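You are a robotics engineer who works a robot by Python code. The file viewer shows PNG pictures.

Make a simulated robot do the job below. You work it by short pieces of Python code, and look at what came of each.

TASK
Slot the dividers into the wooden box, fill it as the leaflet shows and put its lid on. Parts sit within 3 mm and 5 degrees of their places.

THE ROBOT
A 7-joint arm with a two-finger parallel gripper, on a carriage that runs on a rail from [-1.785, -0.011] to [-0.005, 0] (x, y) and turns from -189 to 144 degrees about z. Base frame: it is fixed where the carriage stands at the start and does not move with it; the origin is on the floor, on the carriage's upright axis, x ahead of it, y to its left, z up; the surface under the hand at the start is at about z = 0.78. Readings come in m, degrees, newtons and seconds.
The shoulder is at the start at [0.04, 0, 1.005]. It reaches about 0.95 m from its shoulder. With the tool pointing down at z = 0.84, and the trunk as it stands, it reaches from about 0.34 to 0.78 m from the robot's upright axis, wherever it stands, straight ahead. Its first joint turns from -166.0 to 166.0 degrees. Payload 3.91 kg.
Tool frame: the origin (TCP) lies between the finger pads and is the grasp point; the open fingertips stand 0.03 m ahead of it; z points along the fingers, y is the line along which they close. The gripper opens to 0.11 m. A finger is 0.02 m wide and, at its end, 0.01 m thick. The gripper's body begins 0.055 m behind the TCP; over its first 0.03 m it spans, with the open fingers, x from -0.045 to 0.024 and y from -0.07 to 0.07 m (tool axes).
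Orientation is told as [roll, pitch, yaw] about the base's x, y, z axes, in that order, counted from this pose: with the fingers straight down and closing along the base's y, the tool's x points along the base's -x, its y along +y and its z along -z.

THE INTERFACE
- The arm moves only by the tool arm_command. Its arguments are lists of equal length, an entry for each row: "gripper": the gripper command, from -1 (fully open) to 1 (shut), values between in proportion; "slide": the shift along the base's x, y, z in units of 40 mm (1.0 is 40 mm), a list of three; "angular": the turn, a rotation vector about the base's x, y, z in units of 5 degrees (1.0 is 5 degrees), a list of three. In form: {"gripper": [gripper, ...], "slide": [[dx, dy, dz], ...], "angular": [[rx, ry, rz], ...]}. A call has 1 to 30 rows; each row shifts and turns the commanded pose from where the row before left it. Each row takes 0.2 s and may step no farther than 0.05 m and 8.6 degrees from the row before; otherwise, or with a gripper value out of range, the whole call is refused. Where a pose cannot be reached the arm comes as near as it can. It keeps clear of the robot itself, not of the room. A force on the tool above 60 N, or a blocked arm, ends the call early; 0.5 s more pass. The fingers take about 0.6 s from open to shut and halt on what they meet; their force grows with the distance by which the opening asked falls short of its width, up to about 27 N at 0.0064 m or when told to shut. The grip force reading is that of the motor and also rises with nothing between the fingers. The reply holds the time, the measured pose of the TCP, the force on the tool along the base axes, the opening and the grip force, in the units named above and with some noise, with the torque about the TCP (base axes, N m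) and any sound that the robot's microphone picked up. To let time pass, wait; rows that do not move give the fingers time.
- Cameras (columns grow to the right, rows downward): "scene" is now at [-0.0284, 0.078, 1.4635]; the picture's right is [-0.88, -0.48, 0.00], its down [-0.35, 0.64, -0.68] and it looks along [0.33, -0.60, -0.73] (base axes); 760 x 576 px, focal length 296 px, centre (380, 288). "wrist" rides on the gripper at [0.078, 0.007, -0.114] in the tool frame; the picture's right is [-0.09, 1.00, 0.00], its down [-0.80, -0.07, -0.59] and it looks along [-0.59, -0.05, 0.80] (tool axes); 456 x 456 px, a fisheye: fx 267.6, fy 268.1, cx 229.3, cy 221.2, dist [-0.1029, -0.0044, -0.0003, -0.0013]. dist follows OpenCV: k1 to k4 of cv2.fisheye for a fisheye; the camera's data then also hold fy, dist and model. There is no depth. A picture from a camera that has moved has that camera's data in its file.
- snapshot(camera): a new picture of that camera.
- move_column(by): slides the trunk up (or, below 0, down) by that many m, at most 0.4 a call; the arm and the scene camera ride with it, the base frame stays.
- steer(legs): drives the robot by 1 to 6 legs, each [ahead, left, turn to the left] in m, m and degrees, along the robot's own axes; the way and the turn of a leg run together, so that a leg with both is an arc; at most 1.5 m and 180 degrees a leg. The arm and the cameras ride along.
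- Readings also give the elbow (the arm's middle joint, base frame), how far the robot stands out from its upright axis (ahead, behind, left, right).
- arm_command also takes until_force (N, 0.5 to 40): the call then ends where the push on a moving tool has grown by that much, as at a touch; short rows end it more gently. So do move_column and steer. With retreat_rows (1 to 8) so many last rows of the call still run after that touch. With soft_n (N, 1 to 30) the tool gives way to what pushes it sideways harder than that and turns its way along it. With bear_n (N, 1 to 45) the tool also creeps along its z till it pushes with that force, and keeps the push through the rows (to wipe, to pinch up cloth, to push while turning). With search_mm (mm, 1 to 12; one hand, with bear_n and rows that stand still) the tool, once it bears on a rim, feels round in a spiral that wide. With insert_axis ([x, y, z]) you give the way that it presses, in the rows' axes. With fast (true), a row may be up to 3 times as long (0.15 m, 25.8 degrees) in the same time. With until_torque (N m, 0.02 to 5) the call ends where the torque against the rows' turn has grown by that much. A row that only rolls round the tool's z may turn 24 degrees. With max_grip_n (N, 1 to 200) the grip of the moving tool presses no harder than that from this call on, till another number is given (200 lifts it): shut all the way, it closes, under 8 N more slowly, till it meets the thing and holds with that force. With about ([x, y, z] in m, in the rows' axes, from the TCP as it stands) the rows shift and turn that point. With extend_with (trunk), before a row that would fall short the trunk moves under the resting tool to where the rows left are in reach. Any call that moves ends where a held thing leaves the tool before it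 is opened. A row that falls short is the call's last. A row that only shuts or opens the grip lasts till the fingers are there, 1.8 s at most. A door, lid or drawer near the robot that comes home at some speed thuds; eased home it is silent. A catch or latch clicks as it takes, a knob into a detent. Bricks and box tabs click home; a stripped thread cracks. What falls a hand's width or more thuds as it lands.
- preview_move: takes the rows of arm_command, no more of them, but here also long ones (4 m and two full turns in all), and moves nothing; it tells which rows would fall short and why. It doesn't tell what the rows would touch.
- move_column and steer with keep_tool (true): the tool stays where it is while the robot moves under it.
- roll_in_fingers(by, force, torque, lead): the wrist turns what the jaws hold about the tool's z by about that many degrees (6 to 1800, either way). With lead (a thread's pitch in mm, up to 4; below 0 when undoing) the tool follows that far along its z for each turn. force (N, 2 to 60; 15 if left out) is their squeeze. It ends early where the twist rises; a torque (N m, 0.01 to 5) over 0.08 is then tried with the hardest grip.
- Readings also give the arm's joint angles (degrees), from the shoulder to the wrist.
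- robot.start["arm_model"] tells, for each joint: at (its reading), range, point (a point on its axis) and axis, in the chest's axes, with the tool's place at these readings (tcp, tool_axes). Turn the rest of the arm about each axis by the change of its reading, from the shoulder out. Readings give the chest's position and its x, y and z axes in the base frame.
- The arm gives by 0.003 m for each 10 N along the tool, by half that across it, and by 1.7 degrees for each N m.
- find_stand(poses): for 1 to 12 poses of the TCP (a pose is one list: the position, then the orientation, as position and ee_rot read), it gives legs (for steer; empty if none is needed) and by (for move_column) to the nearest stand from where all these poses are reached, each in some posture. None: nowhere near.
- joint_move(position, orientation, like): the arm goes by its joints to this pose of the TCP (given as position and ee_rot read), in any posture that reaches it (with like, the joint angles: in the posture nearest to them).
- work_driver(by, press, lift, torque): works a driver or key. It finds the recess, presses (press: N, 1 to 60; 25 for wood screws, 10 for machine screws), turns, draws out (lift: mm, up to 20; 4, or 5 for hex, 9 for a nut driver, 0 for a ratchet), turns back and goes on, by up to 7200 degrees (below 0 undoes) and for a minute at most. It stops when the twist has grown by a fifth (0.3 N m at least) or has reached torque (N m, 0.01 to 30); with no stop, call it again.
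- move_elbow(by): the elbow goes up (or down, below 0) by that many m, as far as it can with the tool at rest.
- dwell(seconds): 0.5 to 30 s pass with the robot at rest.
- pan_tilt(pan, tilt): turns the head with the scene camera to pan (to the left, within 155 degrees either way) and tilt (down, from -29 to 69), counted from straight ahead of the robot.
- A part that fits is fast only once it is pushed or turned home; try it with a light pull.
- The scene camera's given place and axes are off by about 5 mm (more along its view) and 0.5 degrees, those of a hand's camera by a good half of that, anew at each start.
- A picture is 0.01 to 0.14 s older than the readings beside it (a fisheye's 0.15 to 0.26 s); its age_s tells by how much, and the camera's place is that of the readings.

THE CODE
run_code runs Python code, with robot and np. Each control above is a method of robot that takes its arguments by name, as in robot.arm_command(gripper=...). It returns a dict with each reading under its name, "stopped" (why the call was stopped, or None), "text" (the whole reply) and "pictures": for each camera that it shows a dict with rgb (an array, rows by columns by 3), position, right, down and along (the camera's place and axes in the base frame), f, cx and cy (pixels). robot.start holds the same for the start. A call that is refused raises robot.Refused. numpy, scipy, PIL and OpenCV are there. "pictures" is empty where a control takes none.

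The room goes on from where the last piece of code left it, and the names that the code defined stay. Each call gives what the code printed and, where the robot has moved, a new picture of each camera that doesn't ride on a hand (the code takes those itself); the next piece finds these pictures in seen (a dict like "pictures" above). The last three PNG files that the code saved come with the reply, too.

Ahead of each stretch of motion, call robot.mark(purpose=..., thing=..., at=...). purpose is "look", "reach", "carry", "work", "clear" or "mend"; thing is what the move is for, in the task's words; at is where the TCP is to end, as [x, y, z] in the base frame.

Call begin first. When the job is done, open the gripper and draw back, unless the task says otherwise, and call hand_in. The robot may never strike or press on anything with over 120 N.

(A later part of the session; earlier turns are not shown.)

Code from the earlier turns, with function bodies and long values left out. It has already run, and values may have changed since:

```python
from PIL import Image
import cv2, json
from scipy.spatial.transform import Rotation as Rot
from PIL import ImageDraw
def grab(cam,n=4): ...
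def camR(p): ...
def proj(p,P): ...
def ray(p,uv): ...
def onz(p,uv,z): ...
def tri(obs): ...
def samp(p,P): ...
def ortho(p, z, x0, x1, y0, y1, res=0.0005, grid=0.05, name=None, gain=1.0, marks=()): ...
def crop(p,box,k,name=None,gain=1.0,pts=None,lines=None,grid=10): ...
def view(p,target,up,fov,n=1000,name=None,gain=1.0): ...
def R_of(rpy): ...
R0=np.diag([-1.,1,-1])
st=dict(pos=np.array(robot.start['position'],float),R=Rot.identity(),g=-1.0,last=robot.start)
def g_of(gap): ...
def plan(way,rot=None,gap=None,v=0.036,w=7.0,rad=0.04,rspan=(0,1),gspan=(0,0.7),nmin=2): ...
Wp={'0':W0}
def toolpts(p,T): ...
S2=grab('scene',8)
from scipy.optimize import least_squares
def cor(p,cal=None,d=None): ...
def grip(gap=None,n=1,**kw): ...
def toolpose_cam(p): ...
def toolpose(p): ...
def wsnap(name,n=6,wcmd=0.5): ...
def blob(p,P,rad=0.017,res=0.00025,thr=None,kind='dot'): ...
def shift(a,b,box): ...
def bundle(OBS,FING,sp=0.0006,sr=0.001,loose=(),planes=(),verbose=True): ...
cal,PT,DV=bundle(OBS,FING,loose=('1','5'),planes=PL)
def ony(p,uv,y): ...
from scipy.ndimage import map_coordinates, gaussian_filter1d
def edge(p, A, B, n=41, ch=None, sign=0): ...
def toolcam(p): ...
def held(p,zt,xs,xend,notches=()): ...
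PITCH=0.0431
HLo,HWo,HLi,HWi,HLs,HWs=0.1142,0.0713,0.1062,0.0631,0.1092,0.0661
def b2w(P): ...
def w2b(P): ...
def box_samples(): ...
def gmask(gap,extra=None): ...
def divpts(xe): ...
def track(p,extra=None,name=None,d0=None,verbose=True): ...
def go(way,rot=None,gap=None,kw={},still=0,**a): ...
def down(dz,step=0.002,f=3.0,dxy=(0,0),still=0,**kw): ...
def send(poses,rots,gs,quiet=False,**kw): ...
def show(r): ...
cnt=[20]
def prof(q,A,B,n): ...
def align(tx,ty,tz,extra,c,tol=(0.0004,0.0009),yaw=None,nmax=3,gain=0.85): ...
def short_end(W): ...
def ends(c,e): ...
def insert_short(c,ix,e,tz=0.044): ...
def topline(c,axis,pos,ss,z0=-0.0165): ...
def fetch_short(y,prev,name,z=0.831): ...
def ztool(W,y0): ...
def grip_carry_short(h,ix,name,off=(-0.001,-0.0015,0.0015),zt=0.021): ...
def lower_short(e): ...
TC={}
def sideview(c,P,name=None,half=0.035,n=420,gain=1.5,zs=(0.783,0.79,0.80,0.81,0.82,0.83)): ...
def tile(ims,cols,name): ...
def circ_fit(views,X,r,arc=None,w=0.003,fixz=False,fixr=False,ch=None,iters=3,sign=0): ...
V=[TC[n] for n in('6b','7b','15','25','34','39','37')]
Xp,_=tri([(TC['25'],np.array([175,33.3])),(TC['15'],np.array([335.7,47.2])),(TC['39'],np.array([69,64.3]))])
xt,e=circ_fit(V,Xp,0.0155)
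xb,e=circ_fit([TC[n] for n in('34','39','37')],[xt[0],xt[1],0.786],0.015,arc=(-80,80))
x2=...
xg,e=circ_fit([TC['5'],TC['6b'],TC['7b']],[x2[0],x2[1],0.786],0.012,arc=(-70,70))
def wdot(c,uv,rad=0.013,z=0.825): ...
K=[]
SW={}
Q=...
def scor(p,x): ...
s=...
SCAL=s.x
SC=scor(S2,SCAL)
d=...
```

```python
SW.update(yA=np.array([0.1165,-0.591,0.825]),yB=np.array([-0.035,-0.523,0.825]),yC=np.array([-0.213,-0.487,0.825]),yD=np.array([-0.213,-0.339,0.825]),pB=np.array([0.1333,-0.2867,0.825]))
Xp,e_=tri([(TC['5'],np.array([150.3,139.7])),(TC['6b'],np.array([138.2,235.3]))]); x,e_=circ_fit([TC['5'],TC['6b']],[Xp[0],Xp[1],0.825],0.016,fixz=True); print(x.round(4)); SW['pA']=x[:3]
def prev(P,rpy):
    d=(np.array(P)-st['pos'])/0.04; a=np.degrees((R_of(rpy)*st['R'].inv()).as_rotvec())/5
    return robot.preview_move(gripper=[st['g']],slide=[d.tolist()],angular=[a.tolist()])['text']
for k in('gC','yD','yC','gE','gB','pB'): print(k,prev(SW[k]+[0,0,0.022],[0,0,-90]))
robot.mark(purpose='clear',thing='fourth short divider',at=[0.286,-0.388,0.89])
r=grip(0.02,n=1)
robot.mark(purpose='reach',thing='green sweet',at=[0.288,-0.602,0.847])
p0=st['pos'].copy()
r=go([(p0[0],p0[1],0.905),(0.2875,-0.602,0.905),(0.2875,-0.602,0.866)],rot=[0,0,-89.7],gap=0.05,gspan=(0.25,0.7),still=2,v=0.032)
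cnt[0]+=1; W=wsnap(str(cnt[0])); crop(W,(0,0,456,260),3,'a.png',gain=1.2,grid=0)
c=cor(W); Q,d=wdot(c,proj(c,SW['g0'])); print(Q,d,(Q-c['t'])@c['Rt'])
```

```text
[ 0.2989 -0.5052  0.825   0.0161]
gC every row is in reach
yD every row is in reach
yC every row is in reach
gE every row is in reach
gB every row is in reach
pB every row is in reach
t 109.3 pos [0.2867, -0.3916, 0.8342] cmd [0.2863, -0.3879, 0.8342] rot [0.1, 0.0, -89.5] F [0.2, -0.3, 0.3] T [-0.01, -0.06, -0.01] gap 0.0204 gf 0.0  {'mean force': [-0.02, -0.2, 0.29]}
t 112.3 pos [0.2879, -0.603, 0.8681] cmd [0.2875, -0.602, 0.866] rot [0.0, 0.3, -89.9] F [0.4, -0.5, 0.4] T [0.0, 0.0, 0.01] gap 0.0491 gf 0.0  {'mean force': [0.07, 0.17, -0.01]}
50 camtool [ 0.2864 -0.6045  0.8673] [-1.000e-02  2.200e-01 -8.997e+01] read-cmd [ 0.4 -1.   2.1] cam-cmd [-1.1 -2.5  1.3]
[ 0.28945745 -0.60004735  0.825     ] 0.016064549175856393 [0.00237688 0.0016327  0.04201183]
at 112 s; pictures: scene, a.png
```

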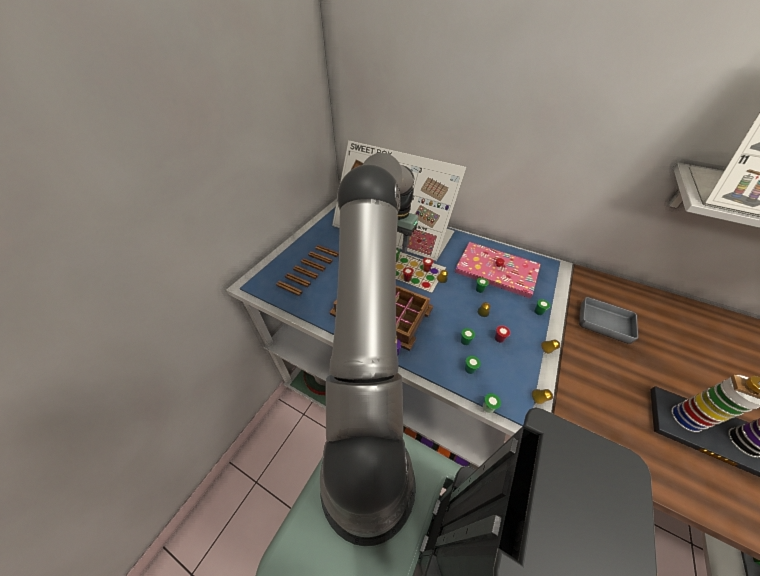

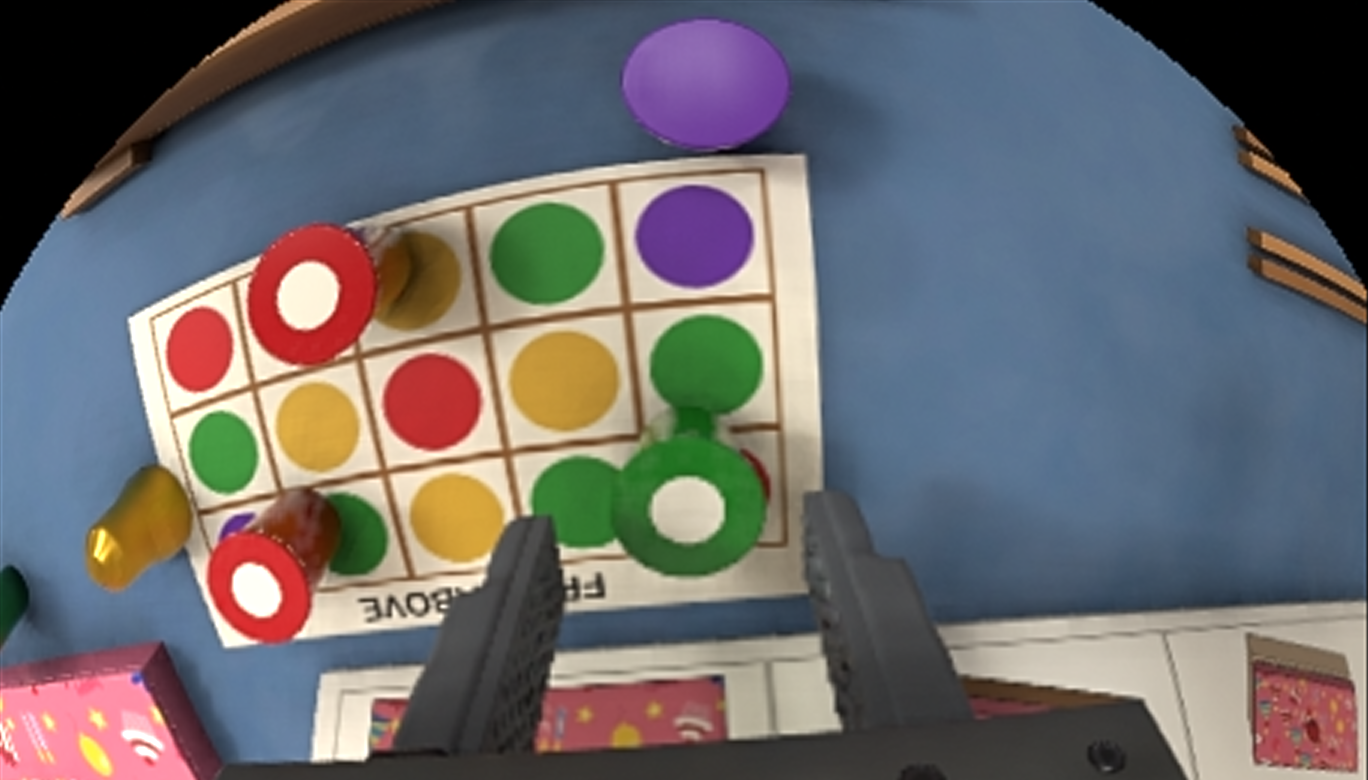

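```python
def cup_tool(W,zt,x0=0.0,y0=0.0):
    # white dot's centre and size in the tool frame, for a given depth of the top
    q=toolcam(W); Q,d=blob(q,np.array([x0,y0,zt]),rad=0.013,res=0.0002); Q,d=blob(q,Q,rad=0.012,res=0.0002); return Q,d
for z in(0.042,0.044): print(cup_tool(W,z,0.002,0.0016))
d=c['Rt']@np.array([0.0018,0.0016,0.021])
r=go([st['pos']+d],still=2,v=0.015)
cnt[0]+=1; W=wsnap(str(cnt[0])); crop(W,(130,100,330,255),6,'a.png',gain=1.3,grid=0)
c=cor(W); Q,d=wdot(c,proj(c,SW['g0'])); print(Q,d,(Q-c['t'])@c['Rt'])
for z in(0.020,0.022,0.024): print(cup_tool(W,z))
```

```text
(array([0.00237707, 0.00163405, 0.042     ]), np.float64(0.01610066990246304))
(array([0.00142779, 0.00157159, 0.044     ]), np.float64(0.01629560798037206))
t 113.2 pos [0.2898, -0.6015, 0.847] cmd [0.2891, -0.6001, 0.845] rot [0.0, 0.3, -89.9] F [1.0, 0.5, 0.2] T [0.0, 0.0, -0.02] gap 0.0491 gf 0.1  {'mean force': [0.62, -0.27, -0.49]}
51 camtool [ 0.2895 -0.6006  0.8474] [-5.000e-02  1.700e-01 -8.987e+01] read-cmd [ 0.7 -1.4  2. ] cam-cmd [ 0.4 -0.5  2.4]
[ 0.28885288 -0.60076447  0.825     ] 0.01611153972104719 [-0.00053183 -0.00100391  0.02124495]
(array([ 0.0001827 , -0.00092588,  0.02      ]), np.float64(0.015981609827356993))
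(array([-0.0009631 , -0.00105662,  0.022     ]), np.float64(0.016215715549389297))
(array([-0.00209545, -0.0011744 ,  0.024     ]), np.float64(0.01646815177937675))
at 113 s; pictures: scene, a.png
```

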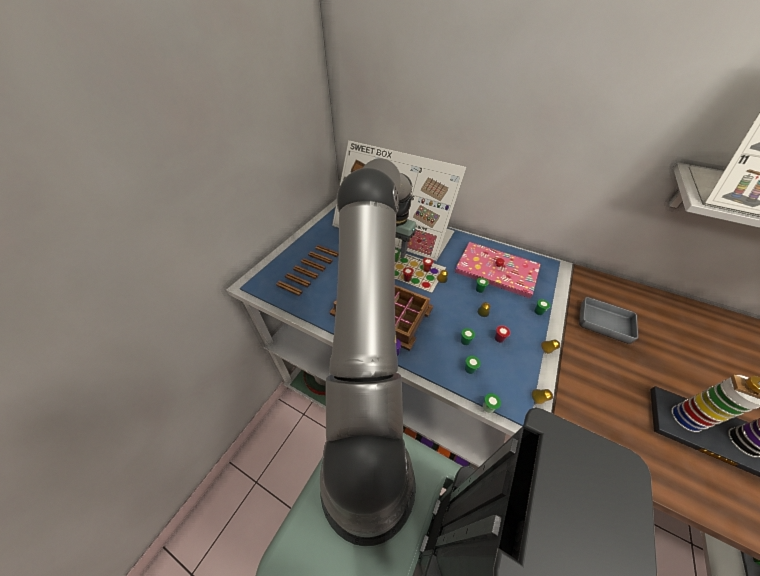

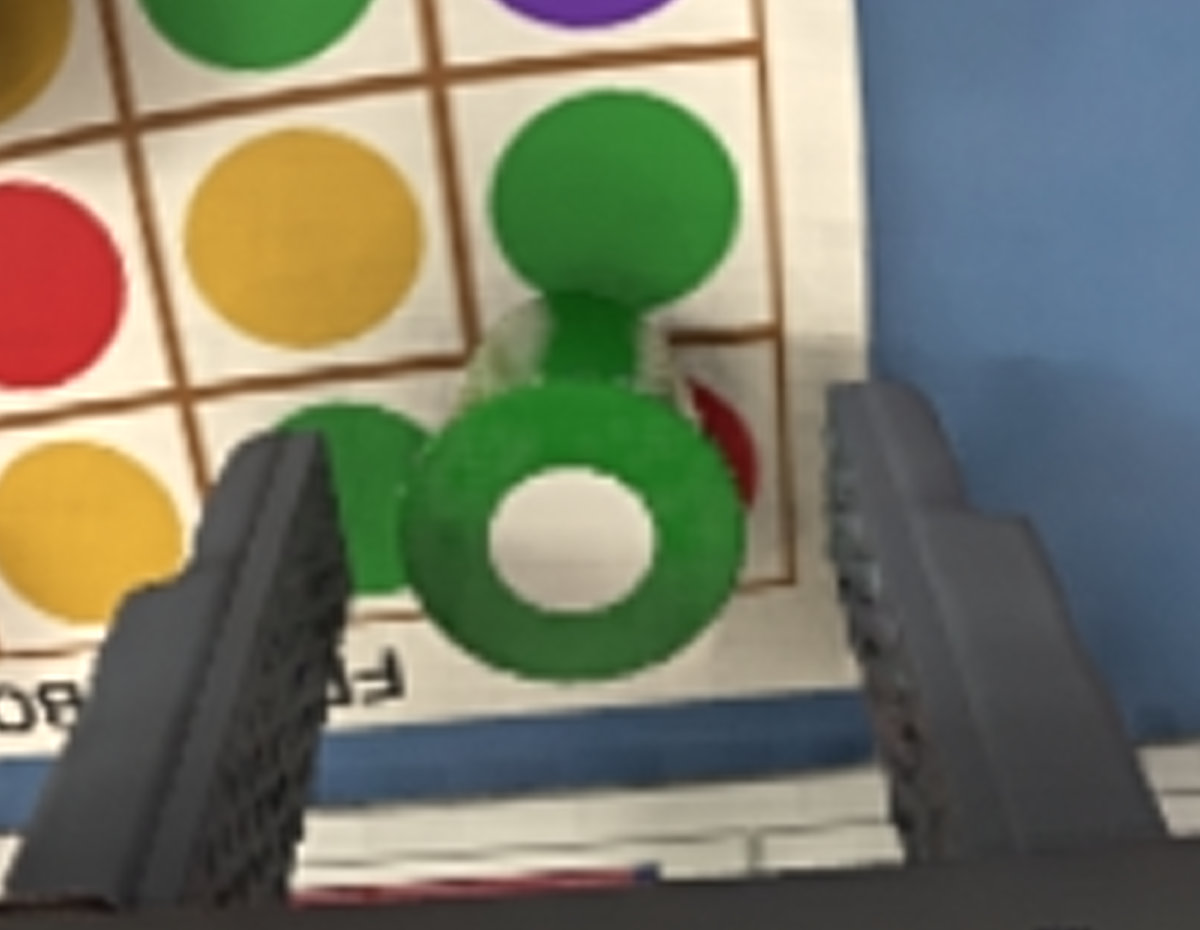

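```python
def plan(way,rot=None,gap=None,v=0.036,w=7.0,rad=0.04,rspan=(0,1),gspan=(0,0.7),nmin=2,vend=None):
    pts=[st['pos']]+[np.array(p,float) for p in way]
    dense=[pts[0]]
    for i in range(1,len(pts)-1):
        a,b,c=pts[i-1],pts[i],pts[i+1]; la=np.linalg.norm(b-a); lc=np.linalg.norm(c-b)
        A=b+(a-b)/max(la,1e-9)*min(rad,la*0.5); C=b+(c-b)/max(lc,1e-9)*min(rad,lc*0.5)
        for t in np.linspace(0,1,12): dense.append((1-t)**2*A+2*t*(1-t)*b+t*t*C)
    dense.append(pts[-1]); dense=np.array(dense); s=np.r_[0,np.cumsum(np.linalg.norm(np.diff(dense,axis=0),axis=1))]; L=s[-1]
    Rg=st['R'] if rot is None else (rot if isinstance(rot,Rot) else R_of(rot)); dv=(Rg*st['R'].inv()).as_rotvec(); ang=np.degrees(np.linalg.norm(dv))
    n=max(nmin,int(np.ceil(max(L/v,ang/w/(rspan[1]-rspan[0])))))
    while True:
        wts=np.ones(n+ (2 if n>2 else 0)); m=len(wts)
        if m>3: wts[0]=wts[-1]=0.35; wts[1]=wts[-2]=0.75
        if vend and m>6: wts=np.r_[0.3,0.65,np.ones(m-5),0.8,0.6,0.5,0.4,0.3,0.15]
        if L*wts.max()/wts.sum()<=0.048 and ang/(rspan[1]-rspan[0])*wts.max()/wts.sum()<=8.3: break
        n+=1
    u=np.cumsum(wts)/wts.sum()
    P=[np.array([np.interp(x*L,s,dense[:,k]) for k in range(3)]) for x in u]
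    f=lambda x,sp: float(np.clip((x-sp[0])/(sp[1]-sp[0]),0,1))
    Rs=[Rot.from_rotvec(dv*f(x,rspan))*st['R'] for x in u]
    g1=st['g'] if gap is None else g_of(gap)
    G=[st['g']+(g1-st['g'])*f(x,gspan) for x in u]
    return P,Rs,G
def cell(i,j): return np.array([(2-j)*PITCH,(i-1)*PITCH,0.0])   # i: 0 back .. 2 front ; j: 0 left (+x) .. 4 right
def sweetpts(zt,r=0.018): return [(r*np.cos(a),r*np.sin(a),z) for a in np.arange(0,6.28,0.5) for z in(zt,zt+0.04)]
TOP=-0.0028
def snap():
    cnt[0]+=1; return wsnap(str(cnt[0]))
r=grip(max_grip_n=10)
tgt=b2w(cell(0,1)+[0,0,TOP+0.0213+0.006])+[0,0.001,0.001]
robot.mark(purpose='carry',thing='green sweet',at=(tgt-[0,0,0.007]).tolist())
p0=st['pos'].copy()
r=go([(p0[0],p0[1],0.93),(tgt[0],tgt[1],0.93),tgt],rad=0.035,still=2,vend=True,v=0.034)
W=snap(); c=track(W,sweetpts(0.021)); crop(W,(0,0,456,260),3,'a.png',gain=1.4,grid=0)
Q,d=cup_tool(W,0.0213); print(Q,d,'err',((w2b(c['t']+c['Rt']@Q)-cell(0,1))*1e3).round(1))
crop(W,(160,120,290,240),7,'b.png',gain=1.6,grid=0)
```

```text
t 115.1 pos [0.2897, -0.6016, 0.847] cmd [0.2891, -0.6001, 0.845] rot [0.0, 0.3, -90.0] F [-1.0, -0.4, -0.3] T [-0.04, -0.02, 0.02] gap 0.0333 gf 8.6  {'mean force': [0.0, -0.05, -0.09]}
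t 118.8 pos [0.2669, -0.432, 0.8582] cmd [0.2651, -0.4298, 0.8577] rot [0.1, 0.3, -89.9] F [0.7, 0.0, 0.0] T [-0.02, 0.0, 0.01] gap 0.0333 gf 8.5  {'mean force': [0.05, 0.13, -0.46]}
52 camtool [ 0.2663 -0.4312  0.8583] [-1.000e-02  1.500e-01 -8.986e+01] read-cmd [ 1.8 -2.2  0.5] cam-cmd [ 1.1 -1.4  0.6]
track n 142 rms 0.07 tool [ 0.2662 -0.4306  0.8588] rpy [-2.000e-02 -8.000e-02 -8.996e+01] inbox mm [ 44.17 -42.88  26.61] tool-cmd [ 1.1 -0.8  1.1] bias [-0.01  0.23]
[-0.0012795  -0.00017706  0.0213    ] 0.015433653294960797 err [ 0.9 -1.1  5.3]
at 119 s; pictures: scene, a.png, b.png
```

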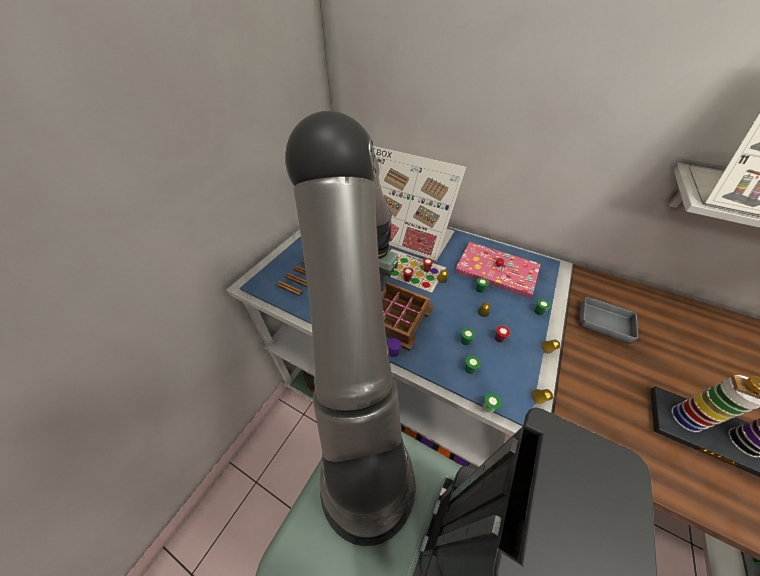

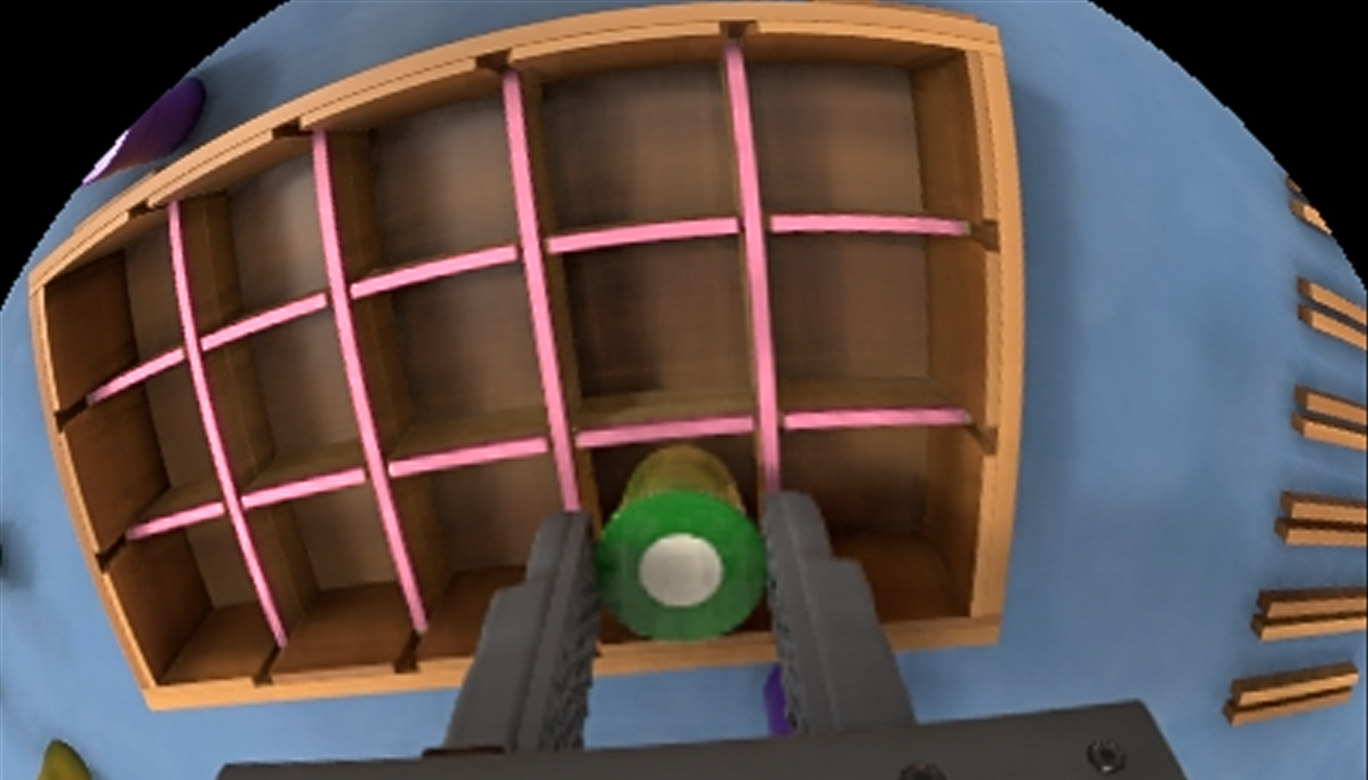

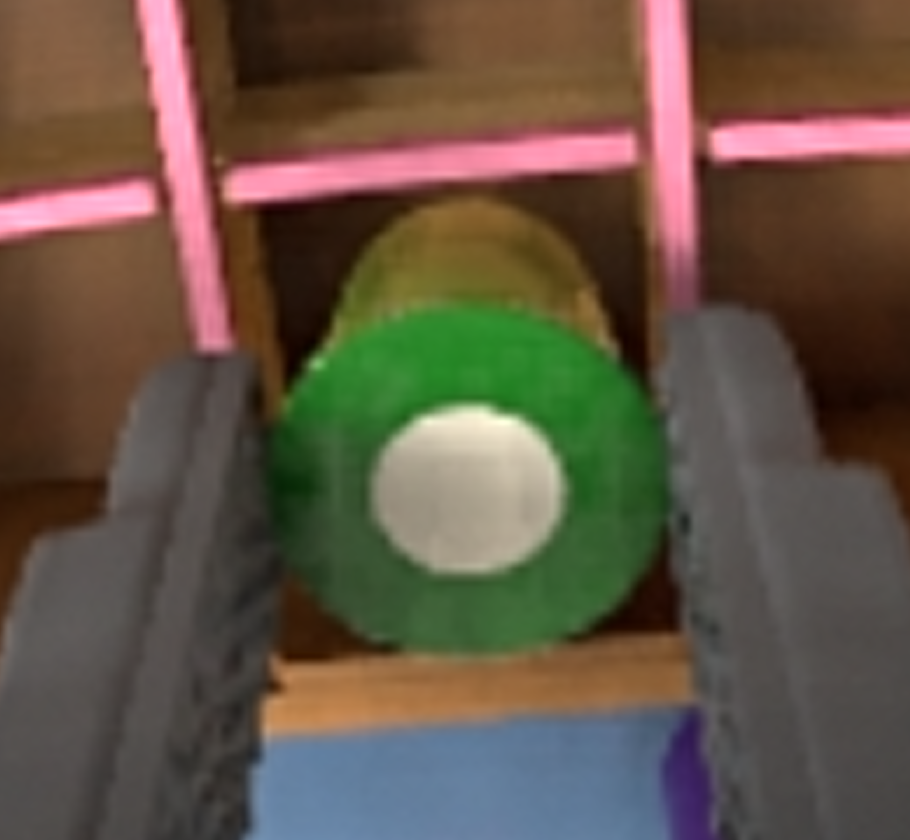

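```python
def cup_tool(W,zt,x0=0.0,y0=0.0):
    q=toolcam(W); Q,d=blob(q,np.array([x0,y0,zt]),rad=0.013,res=0.0002)
    x,e=circ_fit([q],Q,0.0081,fixz=True,ch=(0,0,1),w=0.003); return x[:3],2*x[3]
for n,z in(('50',0.042),('51',0.0213),('52',0.0213)): print(n,cup_tool(Wp[n],z))
Q,d=cup_tool(W,0.0213); er=w2b(c['t']+c['Rt']@Q)-cell(0,1); print(er)
r=down(0.013,step=0.003,f=2.5,dxy=-er[:2]*0.9)
W=snap(); c=track(W,sweetpts(0.021)); Q,d=cup_tool(W,0.0213); print(Q,d,'err',((w2b(c['t']+c['Rt']@Q)-cell(0,1))*1e3).round(1))
```

```text
50 (array([0.00235048, 0.00161644, 0.042     ]), np.float64(0.016031098394165704))
51 (array([-0.00067674, -0.00107181,  0.0213    ]), np.float64(0.01612931963118919))
52 (array([-0.00079336, -0.00013824,  0.0213    ]), np.float64(0.016041401118298604))
[ 0.00091664 -0.00060823  0.00531131]
t 120.3 pos [0.2653, -0.4325, 0.8506] cmd [0.2643, -0.4292, 0.8506] rot [0.0, 0.3, -89.9] F [0.2, -0.1, -0.2] T [0.0, 0.03, -0.03] gap 0.0333 gf 7.8 STOP stopped in row 5: the force on the tool changed by as much as was asked; th {}
53 camtool [ 0.2658 -0.431   0.8496] [-6.000e-02  2.800e-01 -8.993e+01] read-cmd [ 1.  -3.3  0. ] cam-cmd [ 1.5 -1.7 -1. ]
track n 143 rms 0.08 tool [ 0.2648 -0.43    0.8504] rpy [-5.000e-02 -7.000e-02 -8.995e+01] inbox mm [ 42.79 -42.33  18.18] tool-cmd [ 0.5 -0.8 -0.2] bias [-0.02  0.24]
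[-0.00079127 -0.00012017  0.0213    ] 0.016032707843144842 err [-0.5 -0.  -3.1]
at 120 s; pictures: scene
```

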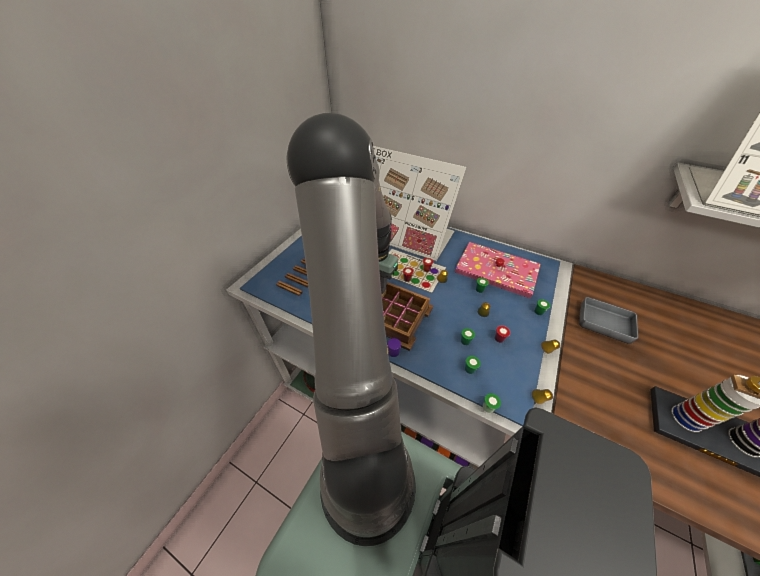

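```python
NAME={'g':'green sweet','r':'red sweet','y':'gold sweet','p':'purple sweet'}
ERR=[]
def release(gap,thing):
    robot.mark(purpose='clear',thing=thing,at=[st['pos'][0],st['pos'][1],0.897])
    return grip(gap,n=1,quiet=True)
def reach(key,depth,yaw=-89.7,gap=0.054,off=(0,0,0),zc=0.90,hover=0.0):
    P=SW[key]+[0,0,0.03-depth]+np.array(off)
    robot.mark(purpose='reach',thing=NAME[key[0]],at=P.tolist())
    p0=st['pos'].copy(); L=np.linalg.norm((P-p0)[:2])+(zc-p0[2])+(zc-P[2]-hover); s0=(0.872-p0[2])/L if p0[2]<0.872 else 0
    r=go([(p0[0],p0[1],zc),(P[0],P[1],zc),P+[0,0,hover]],rot=[0,0,yaw],gap=gap,gspan=(s0+0.02,0.7),rspan=(s0+0.02,1-0.045/L),rad=0.03,still=2,vend=True,v=0.036)
    W=snap(); crop(W,(0,0,456,260),2.5,'a.png',gain=1.3,grid=0); return W
def cup_rel(W,key):
    c=cor(W); zt=((SW[key]-c['t'])@c['Rt']); Q,d=cup_tool(W,zt[2],zt[0],zt[1]); 
    z2=(zt[2]+0.114)*0.01607/d-0.114; Q2,_=cup_tool(W,z2,Q[0],Q[1])
    print('by arm',(Q*1e3).round(1),'by size',(Q2*1e3).round(1),'d',round(d*1e3,2)); return (Q+Q2)/2,c
release(0.042,'green sweet')
W=reach('gD',0.008,off=(0,0.001,-0.001)); Q,c=cup_rel(W,'gD')
```

```text
t 124.7 pos [0.0018, -0.6061, 0.8448] cmd [-0.0013, -0.6027, 0.846] rot [0.3, 0.2, -89.8] F [-0.7, -0.5, 0.7] T [0.0, 0.02, 0.02] gap 0.0537 gf 0.0  {'mean force': [-0.24, -0.14, -0.15]}
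54 camtool [ 0.0021 -0.604   0.845 ] [  0.1    0.24 -89.76] read-cmd [ 3.1 -3.4 -1.2] cam-cmd [ 3.5 -1.4 -1. ]
by arm [-0.7 -2.8 20.6] by size [-1.  -2.8 21.1] d 16.0
at 125 s; pictures: scene, a.png
```

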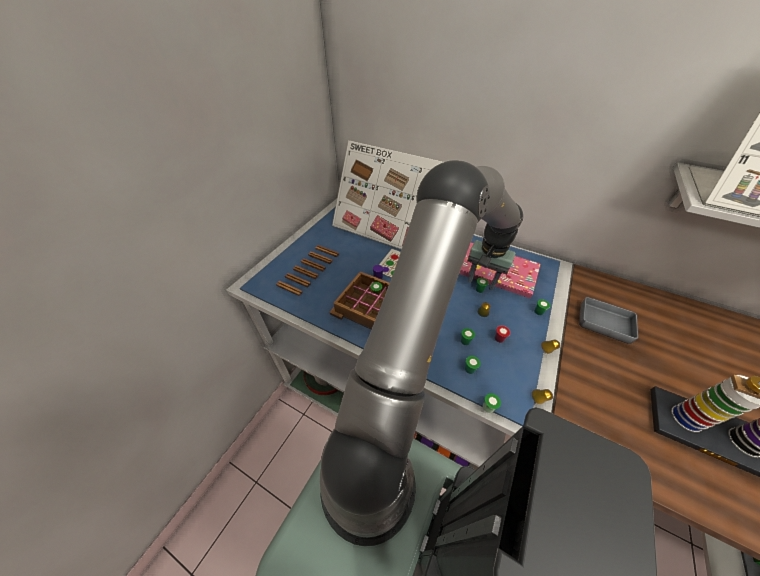

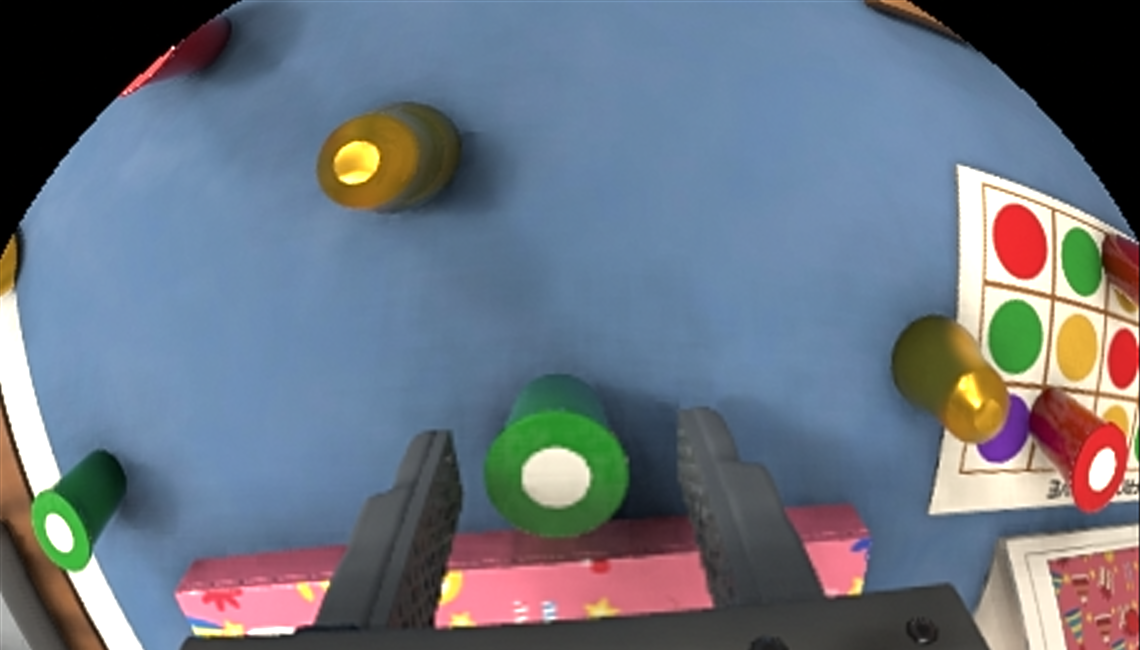

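```python
def centre_grip(Q,c,zt_want=None,pre=0.042,xtol=0.002,ytol=0.0009):
    d=np.array([Q[0] if abs(Q[0])>xtol else 0,Q[1]+0.00015 if abs(Q[1]+0.00015)>ytol else 0,0 if zt_want is None or abs(Q[2]-zt_want)<0.0012 else Q[2]-zt_want])
    if d.any():
        p=st['pos']+c['Rt']@d; send([p,p],[st['R']]*2,[(g_of(pre)+st['g'])/2,g_of(pre)],quiet=True)
    r=grip(max_grip_n=10); return Q-d
def carry(key,i,j,Q,above,off=(-0.001,0.0005,0.0005),yaw=-89.7,zc=0.93):
    Rt=R_of([0,0,yaw]).as_matrix()@R0
    tgt=b2w(cell(i,j)+[0,0,TOP+above])-Rt@np.array([Q[0],0,Q[2]])+np.array(off)
    robot.mark(purpose='carry',thing=NAME[key[0]],at=(tgt-[0,0,above]).tolist())
    p0=st['pos'].copy(); L=np.linalg.norm((tgt-p0)[:2])+(zc-p0[2])+(zc-tgt[2])
    r=go([(p0[0],p0[1],zc),(tgt[0],tgt[1],zc),tgt],rot=[0,0,yaw],rspan=(0.045/L,1-0.05/L),rad=0.035,still=2,vend=True,v=0.035)
    W=snap(); c=track(W,sweetpts(Q[2])); crop(W,(0,0,456,260),3,'a.png',gain=1.4,grid=0); return W,c
def cup_err(W,c,i,j,zt):
    Q,d=cup_tool(W,zt); er=w2b(c['t']+c['Rt']@Q)-cell(i,j); print('in hand',(Q*1e3).round(1),'d',round(d*1e3,2),'err',(er*1e3).round(1)); return er
def place_cup(key,i,j,Q):
    W,c=carry(key,i,j,Q,0.006); er=cup_err(W,c,i,j,Q[2])
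    if np.abs(er[:2]).max()>0.0045: print('too far off'); return W,c
    r=down(er[2]-TOP+0.005,step=0.003,f=2.5,dxy=-er[:2]*0.9)
    W=snap(); c=track(W,sweetpts(Q[2])); er=cup_err(W,c,i,j,Q[2]); return W,c
Q=centre_grip(Q,c)
W,c=place_cup('gD',0,3,Q)
print('first cup',((w2b(circ_fit([c],b2w(cell(0,1)+[0,0,TOP]),0.0081,fixz=True,ch=(0,0,1))[0][:3])-cell(0,1))*1e3).round(1))
```

```text
t 127.0 pos [-0.0011, -0.6062, 0.8457] cmd [-0.004, -0.6027, 0.846] rot [0.3, 0.1, -89.8] F [-1.3, 0.2, 1.1] T [-0.01, 0.0, 0.01] gap 0.0329 gf 7.9  {'mean force': [0.21, -0.11, 0.01]}
t 131.6 pos [0.1806, -0.4304, 0.8568] cmd [0.1779, -0.4299, 0.8568] rot [0.2, 0.0, -89.8] F [-0.3, -1.1, -0.7] T [-0.01, -0.01, 0.02] gap 0.0329 gf 8.3  {'mean force': [0.12, -0.04, -0.26]}
55 camtool [ 0.18   -0.4291  0.8558] [ 7.00e-02  6.00e-02 -8.98e+01] read-cmd [ 2.7 -0.5  0. ] cam-cmd [ 2.1  0.8 -0.9]
track n 134 rms 0.09 tool [ 0.1797 -0.4288  0.8566] rpy [  0.11  -0.26 -89.92] inbox mm [-42.33 -40.71  24.42] tool-cmd [ 1.8  1.1 -0.1] bias [-0.01  0.23]
in hand [-0.9 -0.1 20.9] d 15.97 err [0.7 1.4 3.6]
t 132.9 pos [0.1807, -0.4337, 0.849] cmd [0.1773, -0.4312, 0.849] rot [0.2, 0.0, -89.8] F [0.1, -0.1, -0.2] T [0.01, 0.02, -0.01] gap 0.0329 gf 8.2 STOP stopped in row 4: the force on the tool changed by as much as was asked; th {}
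56 camtool [ 0.1782 -0.432   0.8498] [ 8.000e-02 -1.000e-02 -8.976e+01] read-cmd [ 3.4 -2.5  0. ] cam-cmd [ 0.9 -0.9  0.8]
track n 128 rms 0.09 tool [ 0.1786 -0.4309  0.8501] rpy [ 4.00e-02 -3.20e-01 -8.99e+01] inbox mm [-43.4  -42.81  17.87] tool-cmd [1.4 0.2 1.1] bias [-0.04  0.22]
in hand [-0.9 -0.1 20.9] d 15.95 err [-0.4 -0.7 -3. ]
first cup [-0.9  0.2 -2.8]
at 133 s; pictures: scene, a.png
```

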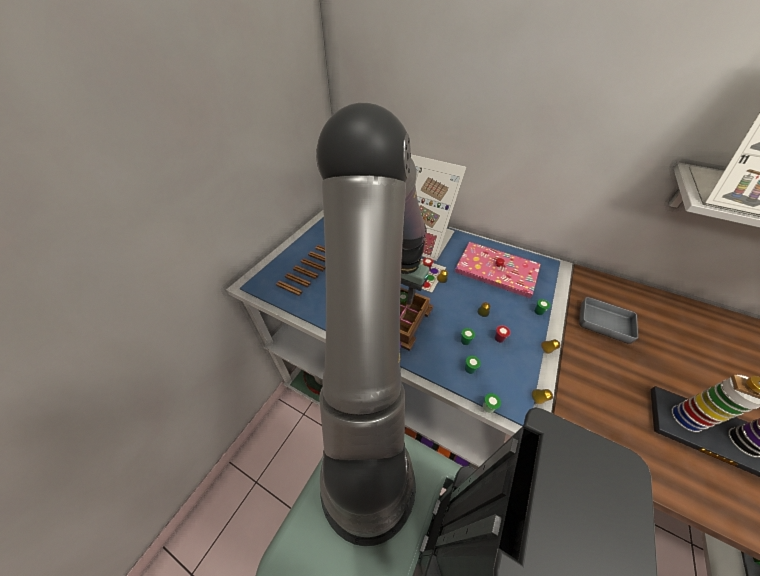

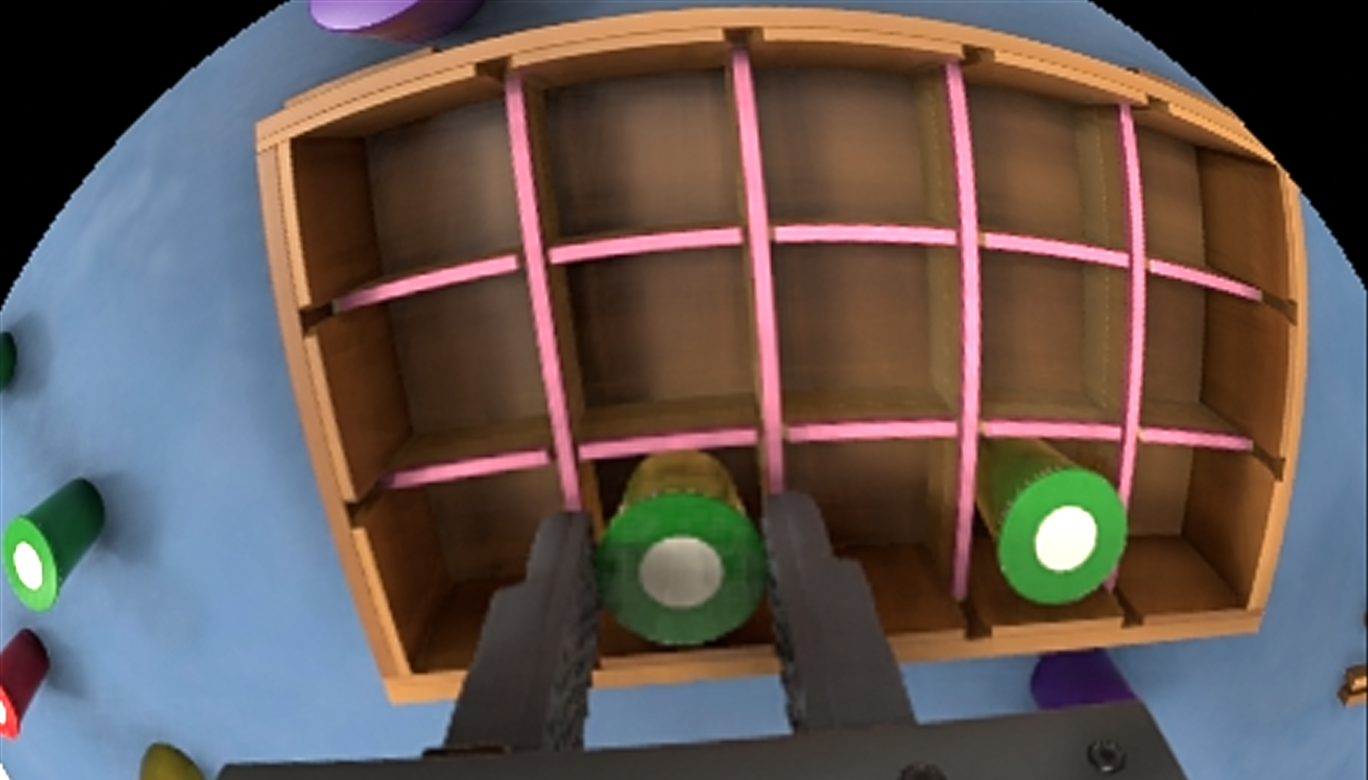

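```python
c50=cor(Wp['50']); c54=cor(Wp['54'])
def rings(c,P,prof,half=0.03,n=600,gain=1.5):
    P=np.array(P,float); C=np.array([P[0],P[1],0.806]); I=sideview(c,C,half=half,n=n,gain=gain); D=ImageDraw.Draw(I,'RGBA')
    a=C-c['position']; L=np.linalg.norm(a); a/=L; r=np.cross(a,[0,0,1.]); r/=np.linalg.norm(r); d=np.cross(a,r)
    for z,rad in prof:
        t=np.linspace(0,2*np.pi,40); X=np.stack([P[0]+rad*np.cos(t),P[1]+rad*np.sin(t),np.full_like(t,z)],-1)-c['position']
        X=X*(L/(X@a))[:,None]; uv=np.stack([X@r,X@d],-1)/half*n/2+n/2
        for u,v in uv: D.ellipse([u-1,v-1,u+1,v+1],fill=(0,255,255,255))
    return I
prof=[(0.787,0.0155),(0.817,0.0115),(0.826,0.005)]
tile([rings(c50,SW['yA'],prof),rings(c54,SW['yA'],prof),rings(c54,SW['yB'],prof),rings(TC['6b'],SW['yA'],prof)],2,'a.png')
```

```text
at 133 s; pictures: a.png
```

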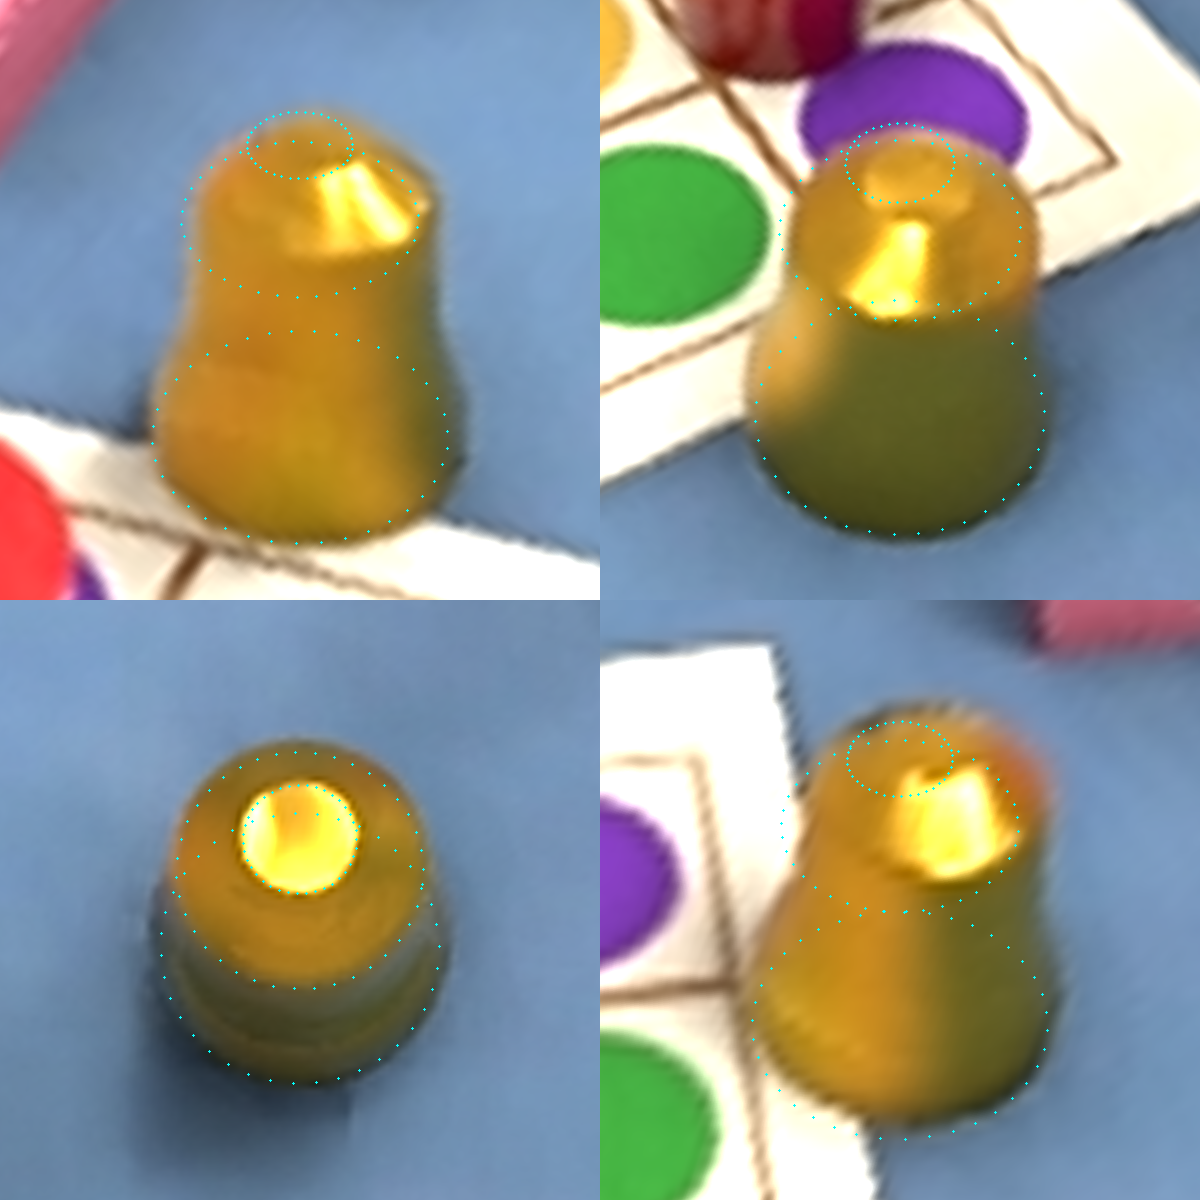

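```python
GP=np.array([(0,0.0157),(0.003,0.0157),(0.009,0.0141),(0.015,0.0127),(0.023,0.0121),(0.032,0.0117),(0.0385,0.0052)])
def body(x,prof,na=48,sub=3):
    # x: base centre (3), lean of the axis (dx/dz, dy/dz) ; up is +z (or x[5]=-1 for the tool frame)
    up=np.array([x[3],x[4],1.0]); up/=np.linalg.norm(up); e1=np.cross([0,1.,0],up); e1/=np.linalg.norm(e1); e2=np.cross(up,e1)
    hs=np.concatenate([np.linspace(prof[i],prof[i+1],sub,endpoint=False) for i in range(len(prof)-1)]+[prof[-1:]])
    t=np.linspace(0,2*np.pi,na,endpoint=False)
    return x[:3]+hs[:,0,None,None]*up+hs[:,1,None,None]*(np.cos(t)[None,:,None]*e1+np.sin(t)[None,:,None]*e2)
def outline(c,x,prof):
    B=body(x,prof); uv=proj(c,B); o=uv.reshape(-1,2).min(0)-2; k=12
    m=np.zeros((int((uv[...,1].max()-o[1]+2)*k),int((uv[...,0].max()-o[0]+2)*k)),np.uint8)
    for i in range(len(uv)-1): cv2.fillConvexPoly(m,cv2.convexHull(((uv[i:i+2].reshape(-1,2)-o)*k).round().astype(np.int32)),1)
    ct=max(cv2.findContours(m,cv2.RETR_EXTERNAL,cv2.CHAIN_APPROX_NONE)[0],key=len)[:,0].astype(float)
    n=len(ct); idx=np.linspace(0,n,60,endpoint=False).astype(int); T=ct[(idx+10)%n]-ct[idx-10]; N=np.stack([T[:,1],-T[:,0]],-1); N/=np.linalg.norm(N,axis=1)[:,None]
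    P=ct[idx]/k+o; s=np.sign(((P-P.mean(0))*N).sum()); N*=s
    F=uv.reshape(-1,2); near=np.argmin(np.linalg.norm(P[:,None]-F[None],axis=-1),1)
    return P,N,near,((P-F[near])*N).sum(1)
def goldness(v): return 1-v[...,2]/np.maximum((v[...,0]+v[...,1])/2,15)
def silfit(views,x,prof=GP,zsig=0.001,feat=goldness,free_prof=False,lsig=0.2,ws=(5,4,3,2,2),gmin=0.12):
    x=np.array(x,float); x00=x.copy(); prof=prof.copy()
    for w in ws:
        M=[]
        for c in views:
            P,N,near,o=outline(c,x,prof); t=np.linspace(-w,w,int(8*w)+1); L=[]
            for p,n,ni,oo in zip(P,N,near,o):
                uv=p+t[:,None]*n
                if c.get('mask') is not None and c['mask'][int(round(p[1])),int(round(p[0]))]: continue
                v=np.stack([map_coordinates(c['rgb'][...,k],[uv[:,1],uv[:,0]],order=1,mode='nearest') for k in range(3)],-1)
                f=gaussian_filter1d(feat(v),2); g=-np.gradient(f)*4; i=np.argmax(g[1:-1])+1
                if g[i]<gmin: continue
                ww=np.clip(g-0.6*g[i],0,None)*(np.abs(t-t[i])<1.5); L.append((p+n*((t*ww).sum()/ww.sum()-oo),n,ni))
            M.append((c,np.array([l[0] for l in L]),np.array([l[1] for l in L]),np.array([l[2] for l in L])))
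        def res(y):
            pr=prof.copy()
            if free_prof: pr[:,1]=y[5:5+len(pr)]
            F=body(y,pr).reshape(-1,3)
            out=[((proj(c,F[ni])-E)*N).sum(1)/0.3 for c,E,N,ni in M]+[[(y[2]-x00[2])/zsig],(y[3:5]-x00[3:5])/lsig]
            if free_prof: out.append((y[5:]-GP[:,1])/0.001)
            return np.concatenate(out)
        s=least_squares(res,np.r_[x,prof[:,1]] if free_prof else x,x_scale=0.001,loss='cauchy',f_scale=1.5); x=s.x[:5]
        if free_prof: prof[:,1]=s.x[5:]
    print('base',(x[:3]*1e3).round(1),'lean deg',np.degrees(x[3:5]).round(1),'n',len(s.fun),'med px %.2f'%(np.median(np.abs(s.fun))*0.3),(prof[:,1]*1e3).round(1) if free_prof else '')
    return x,prof
def drawfit(c,x,prof=GP,k=9,gain=1.5):
    P,N,_,_=outline(c,x,prof); m=P.mean(0); h=max(np.ptp(P,axis=0))/2+8; box=(m[0]-h,m[1]-h,m[0]+h,m[1]+h); k=500/(2*h)
    I=crop(c,box,k,gain=gain,grid=0).resize((500,500)); D=ImageDraw.Draw(I)
    for u,v in (P-np.array(box[:2]))*k: D.ellipse([u-1.5,v-1.5,u+1.5,v+1.5],fill=(0,255,255))
    return I
xA,pr=silfit([c54],[0.1165,-0.591,0.787,-0.08,0]); xA2,_=silfit([c50],[0.1165,-0.591,0.787,-0.08,0]); xA3,_=silfit([TC['6b']],[0.1165,-0.591,0.787,-0.08,0])
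xA,pr=silfit([c54,c50,TC['6b'],TC['7b']],[0.1165,-0.591,0.787,-0.08,0],free_prof=True)
xB,_=silfit([c54,SC],[-0.035,-0.523,0.786,0,0])
xC,_=silfit([SC],[-0.213,-0.487,0.786,-0.1,0],ws=(2,2,2),zsig=0.0002,lsig=0.1); xD,_=silfit([SC],[-0.213,-0.339,0.786,-0.1,0],ws=(2,2,2),zsig=0.0002,lsig=0.1)
tile([drawfit(c54,xA),drawfit(c50,xA),drawfit(TC['6b'],xA),drawfit(c54,xB),drawfit(SC,xC),drawfit(SC,xD)],3,'a.png')
```

```text
base [ 116.3 -590.8  786.7] lean deg [-0.4 -3.2] n 59 med px 0.11 
base [ 116.7 -590.6  786.7] lean deg [-2.2  1.9] n 63 med px 0.10 
base [ 116.1 -593.7  785.9] lean deg [-5.5 -0.7] n 63 med px 0.12 
base [ 116.4 -590.9  789.1] lean deg [-5.  -0.2] n 243 med px 0.27 [16.  15.3 14.  12.3 11.8 11.3  4.4]
base [ -35.  -522.7  786.7] lean deg [-0.7 -0.3] n 122 med px 0.34 
base [-213.3 -492.   786. ] lean deg [-12.6  13. ] n 63 med px 0.22 
base [-214.  -342.4  786. ] lean deg [-12.6  11.2] n 63 med px 0.23
at 133 s; pictures: a.png
```

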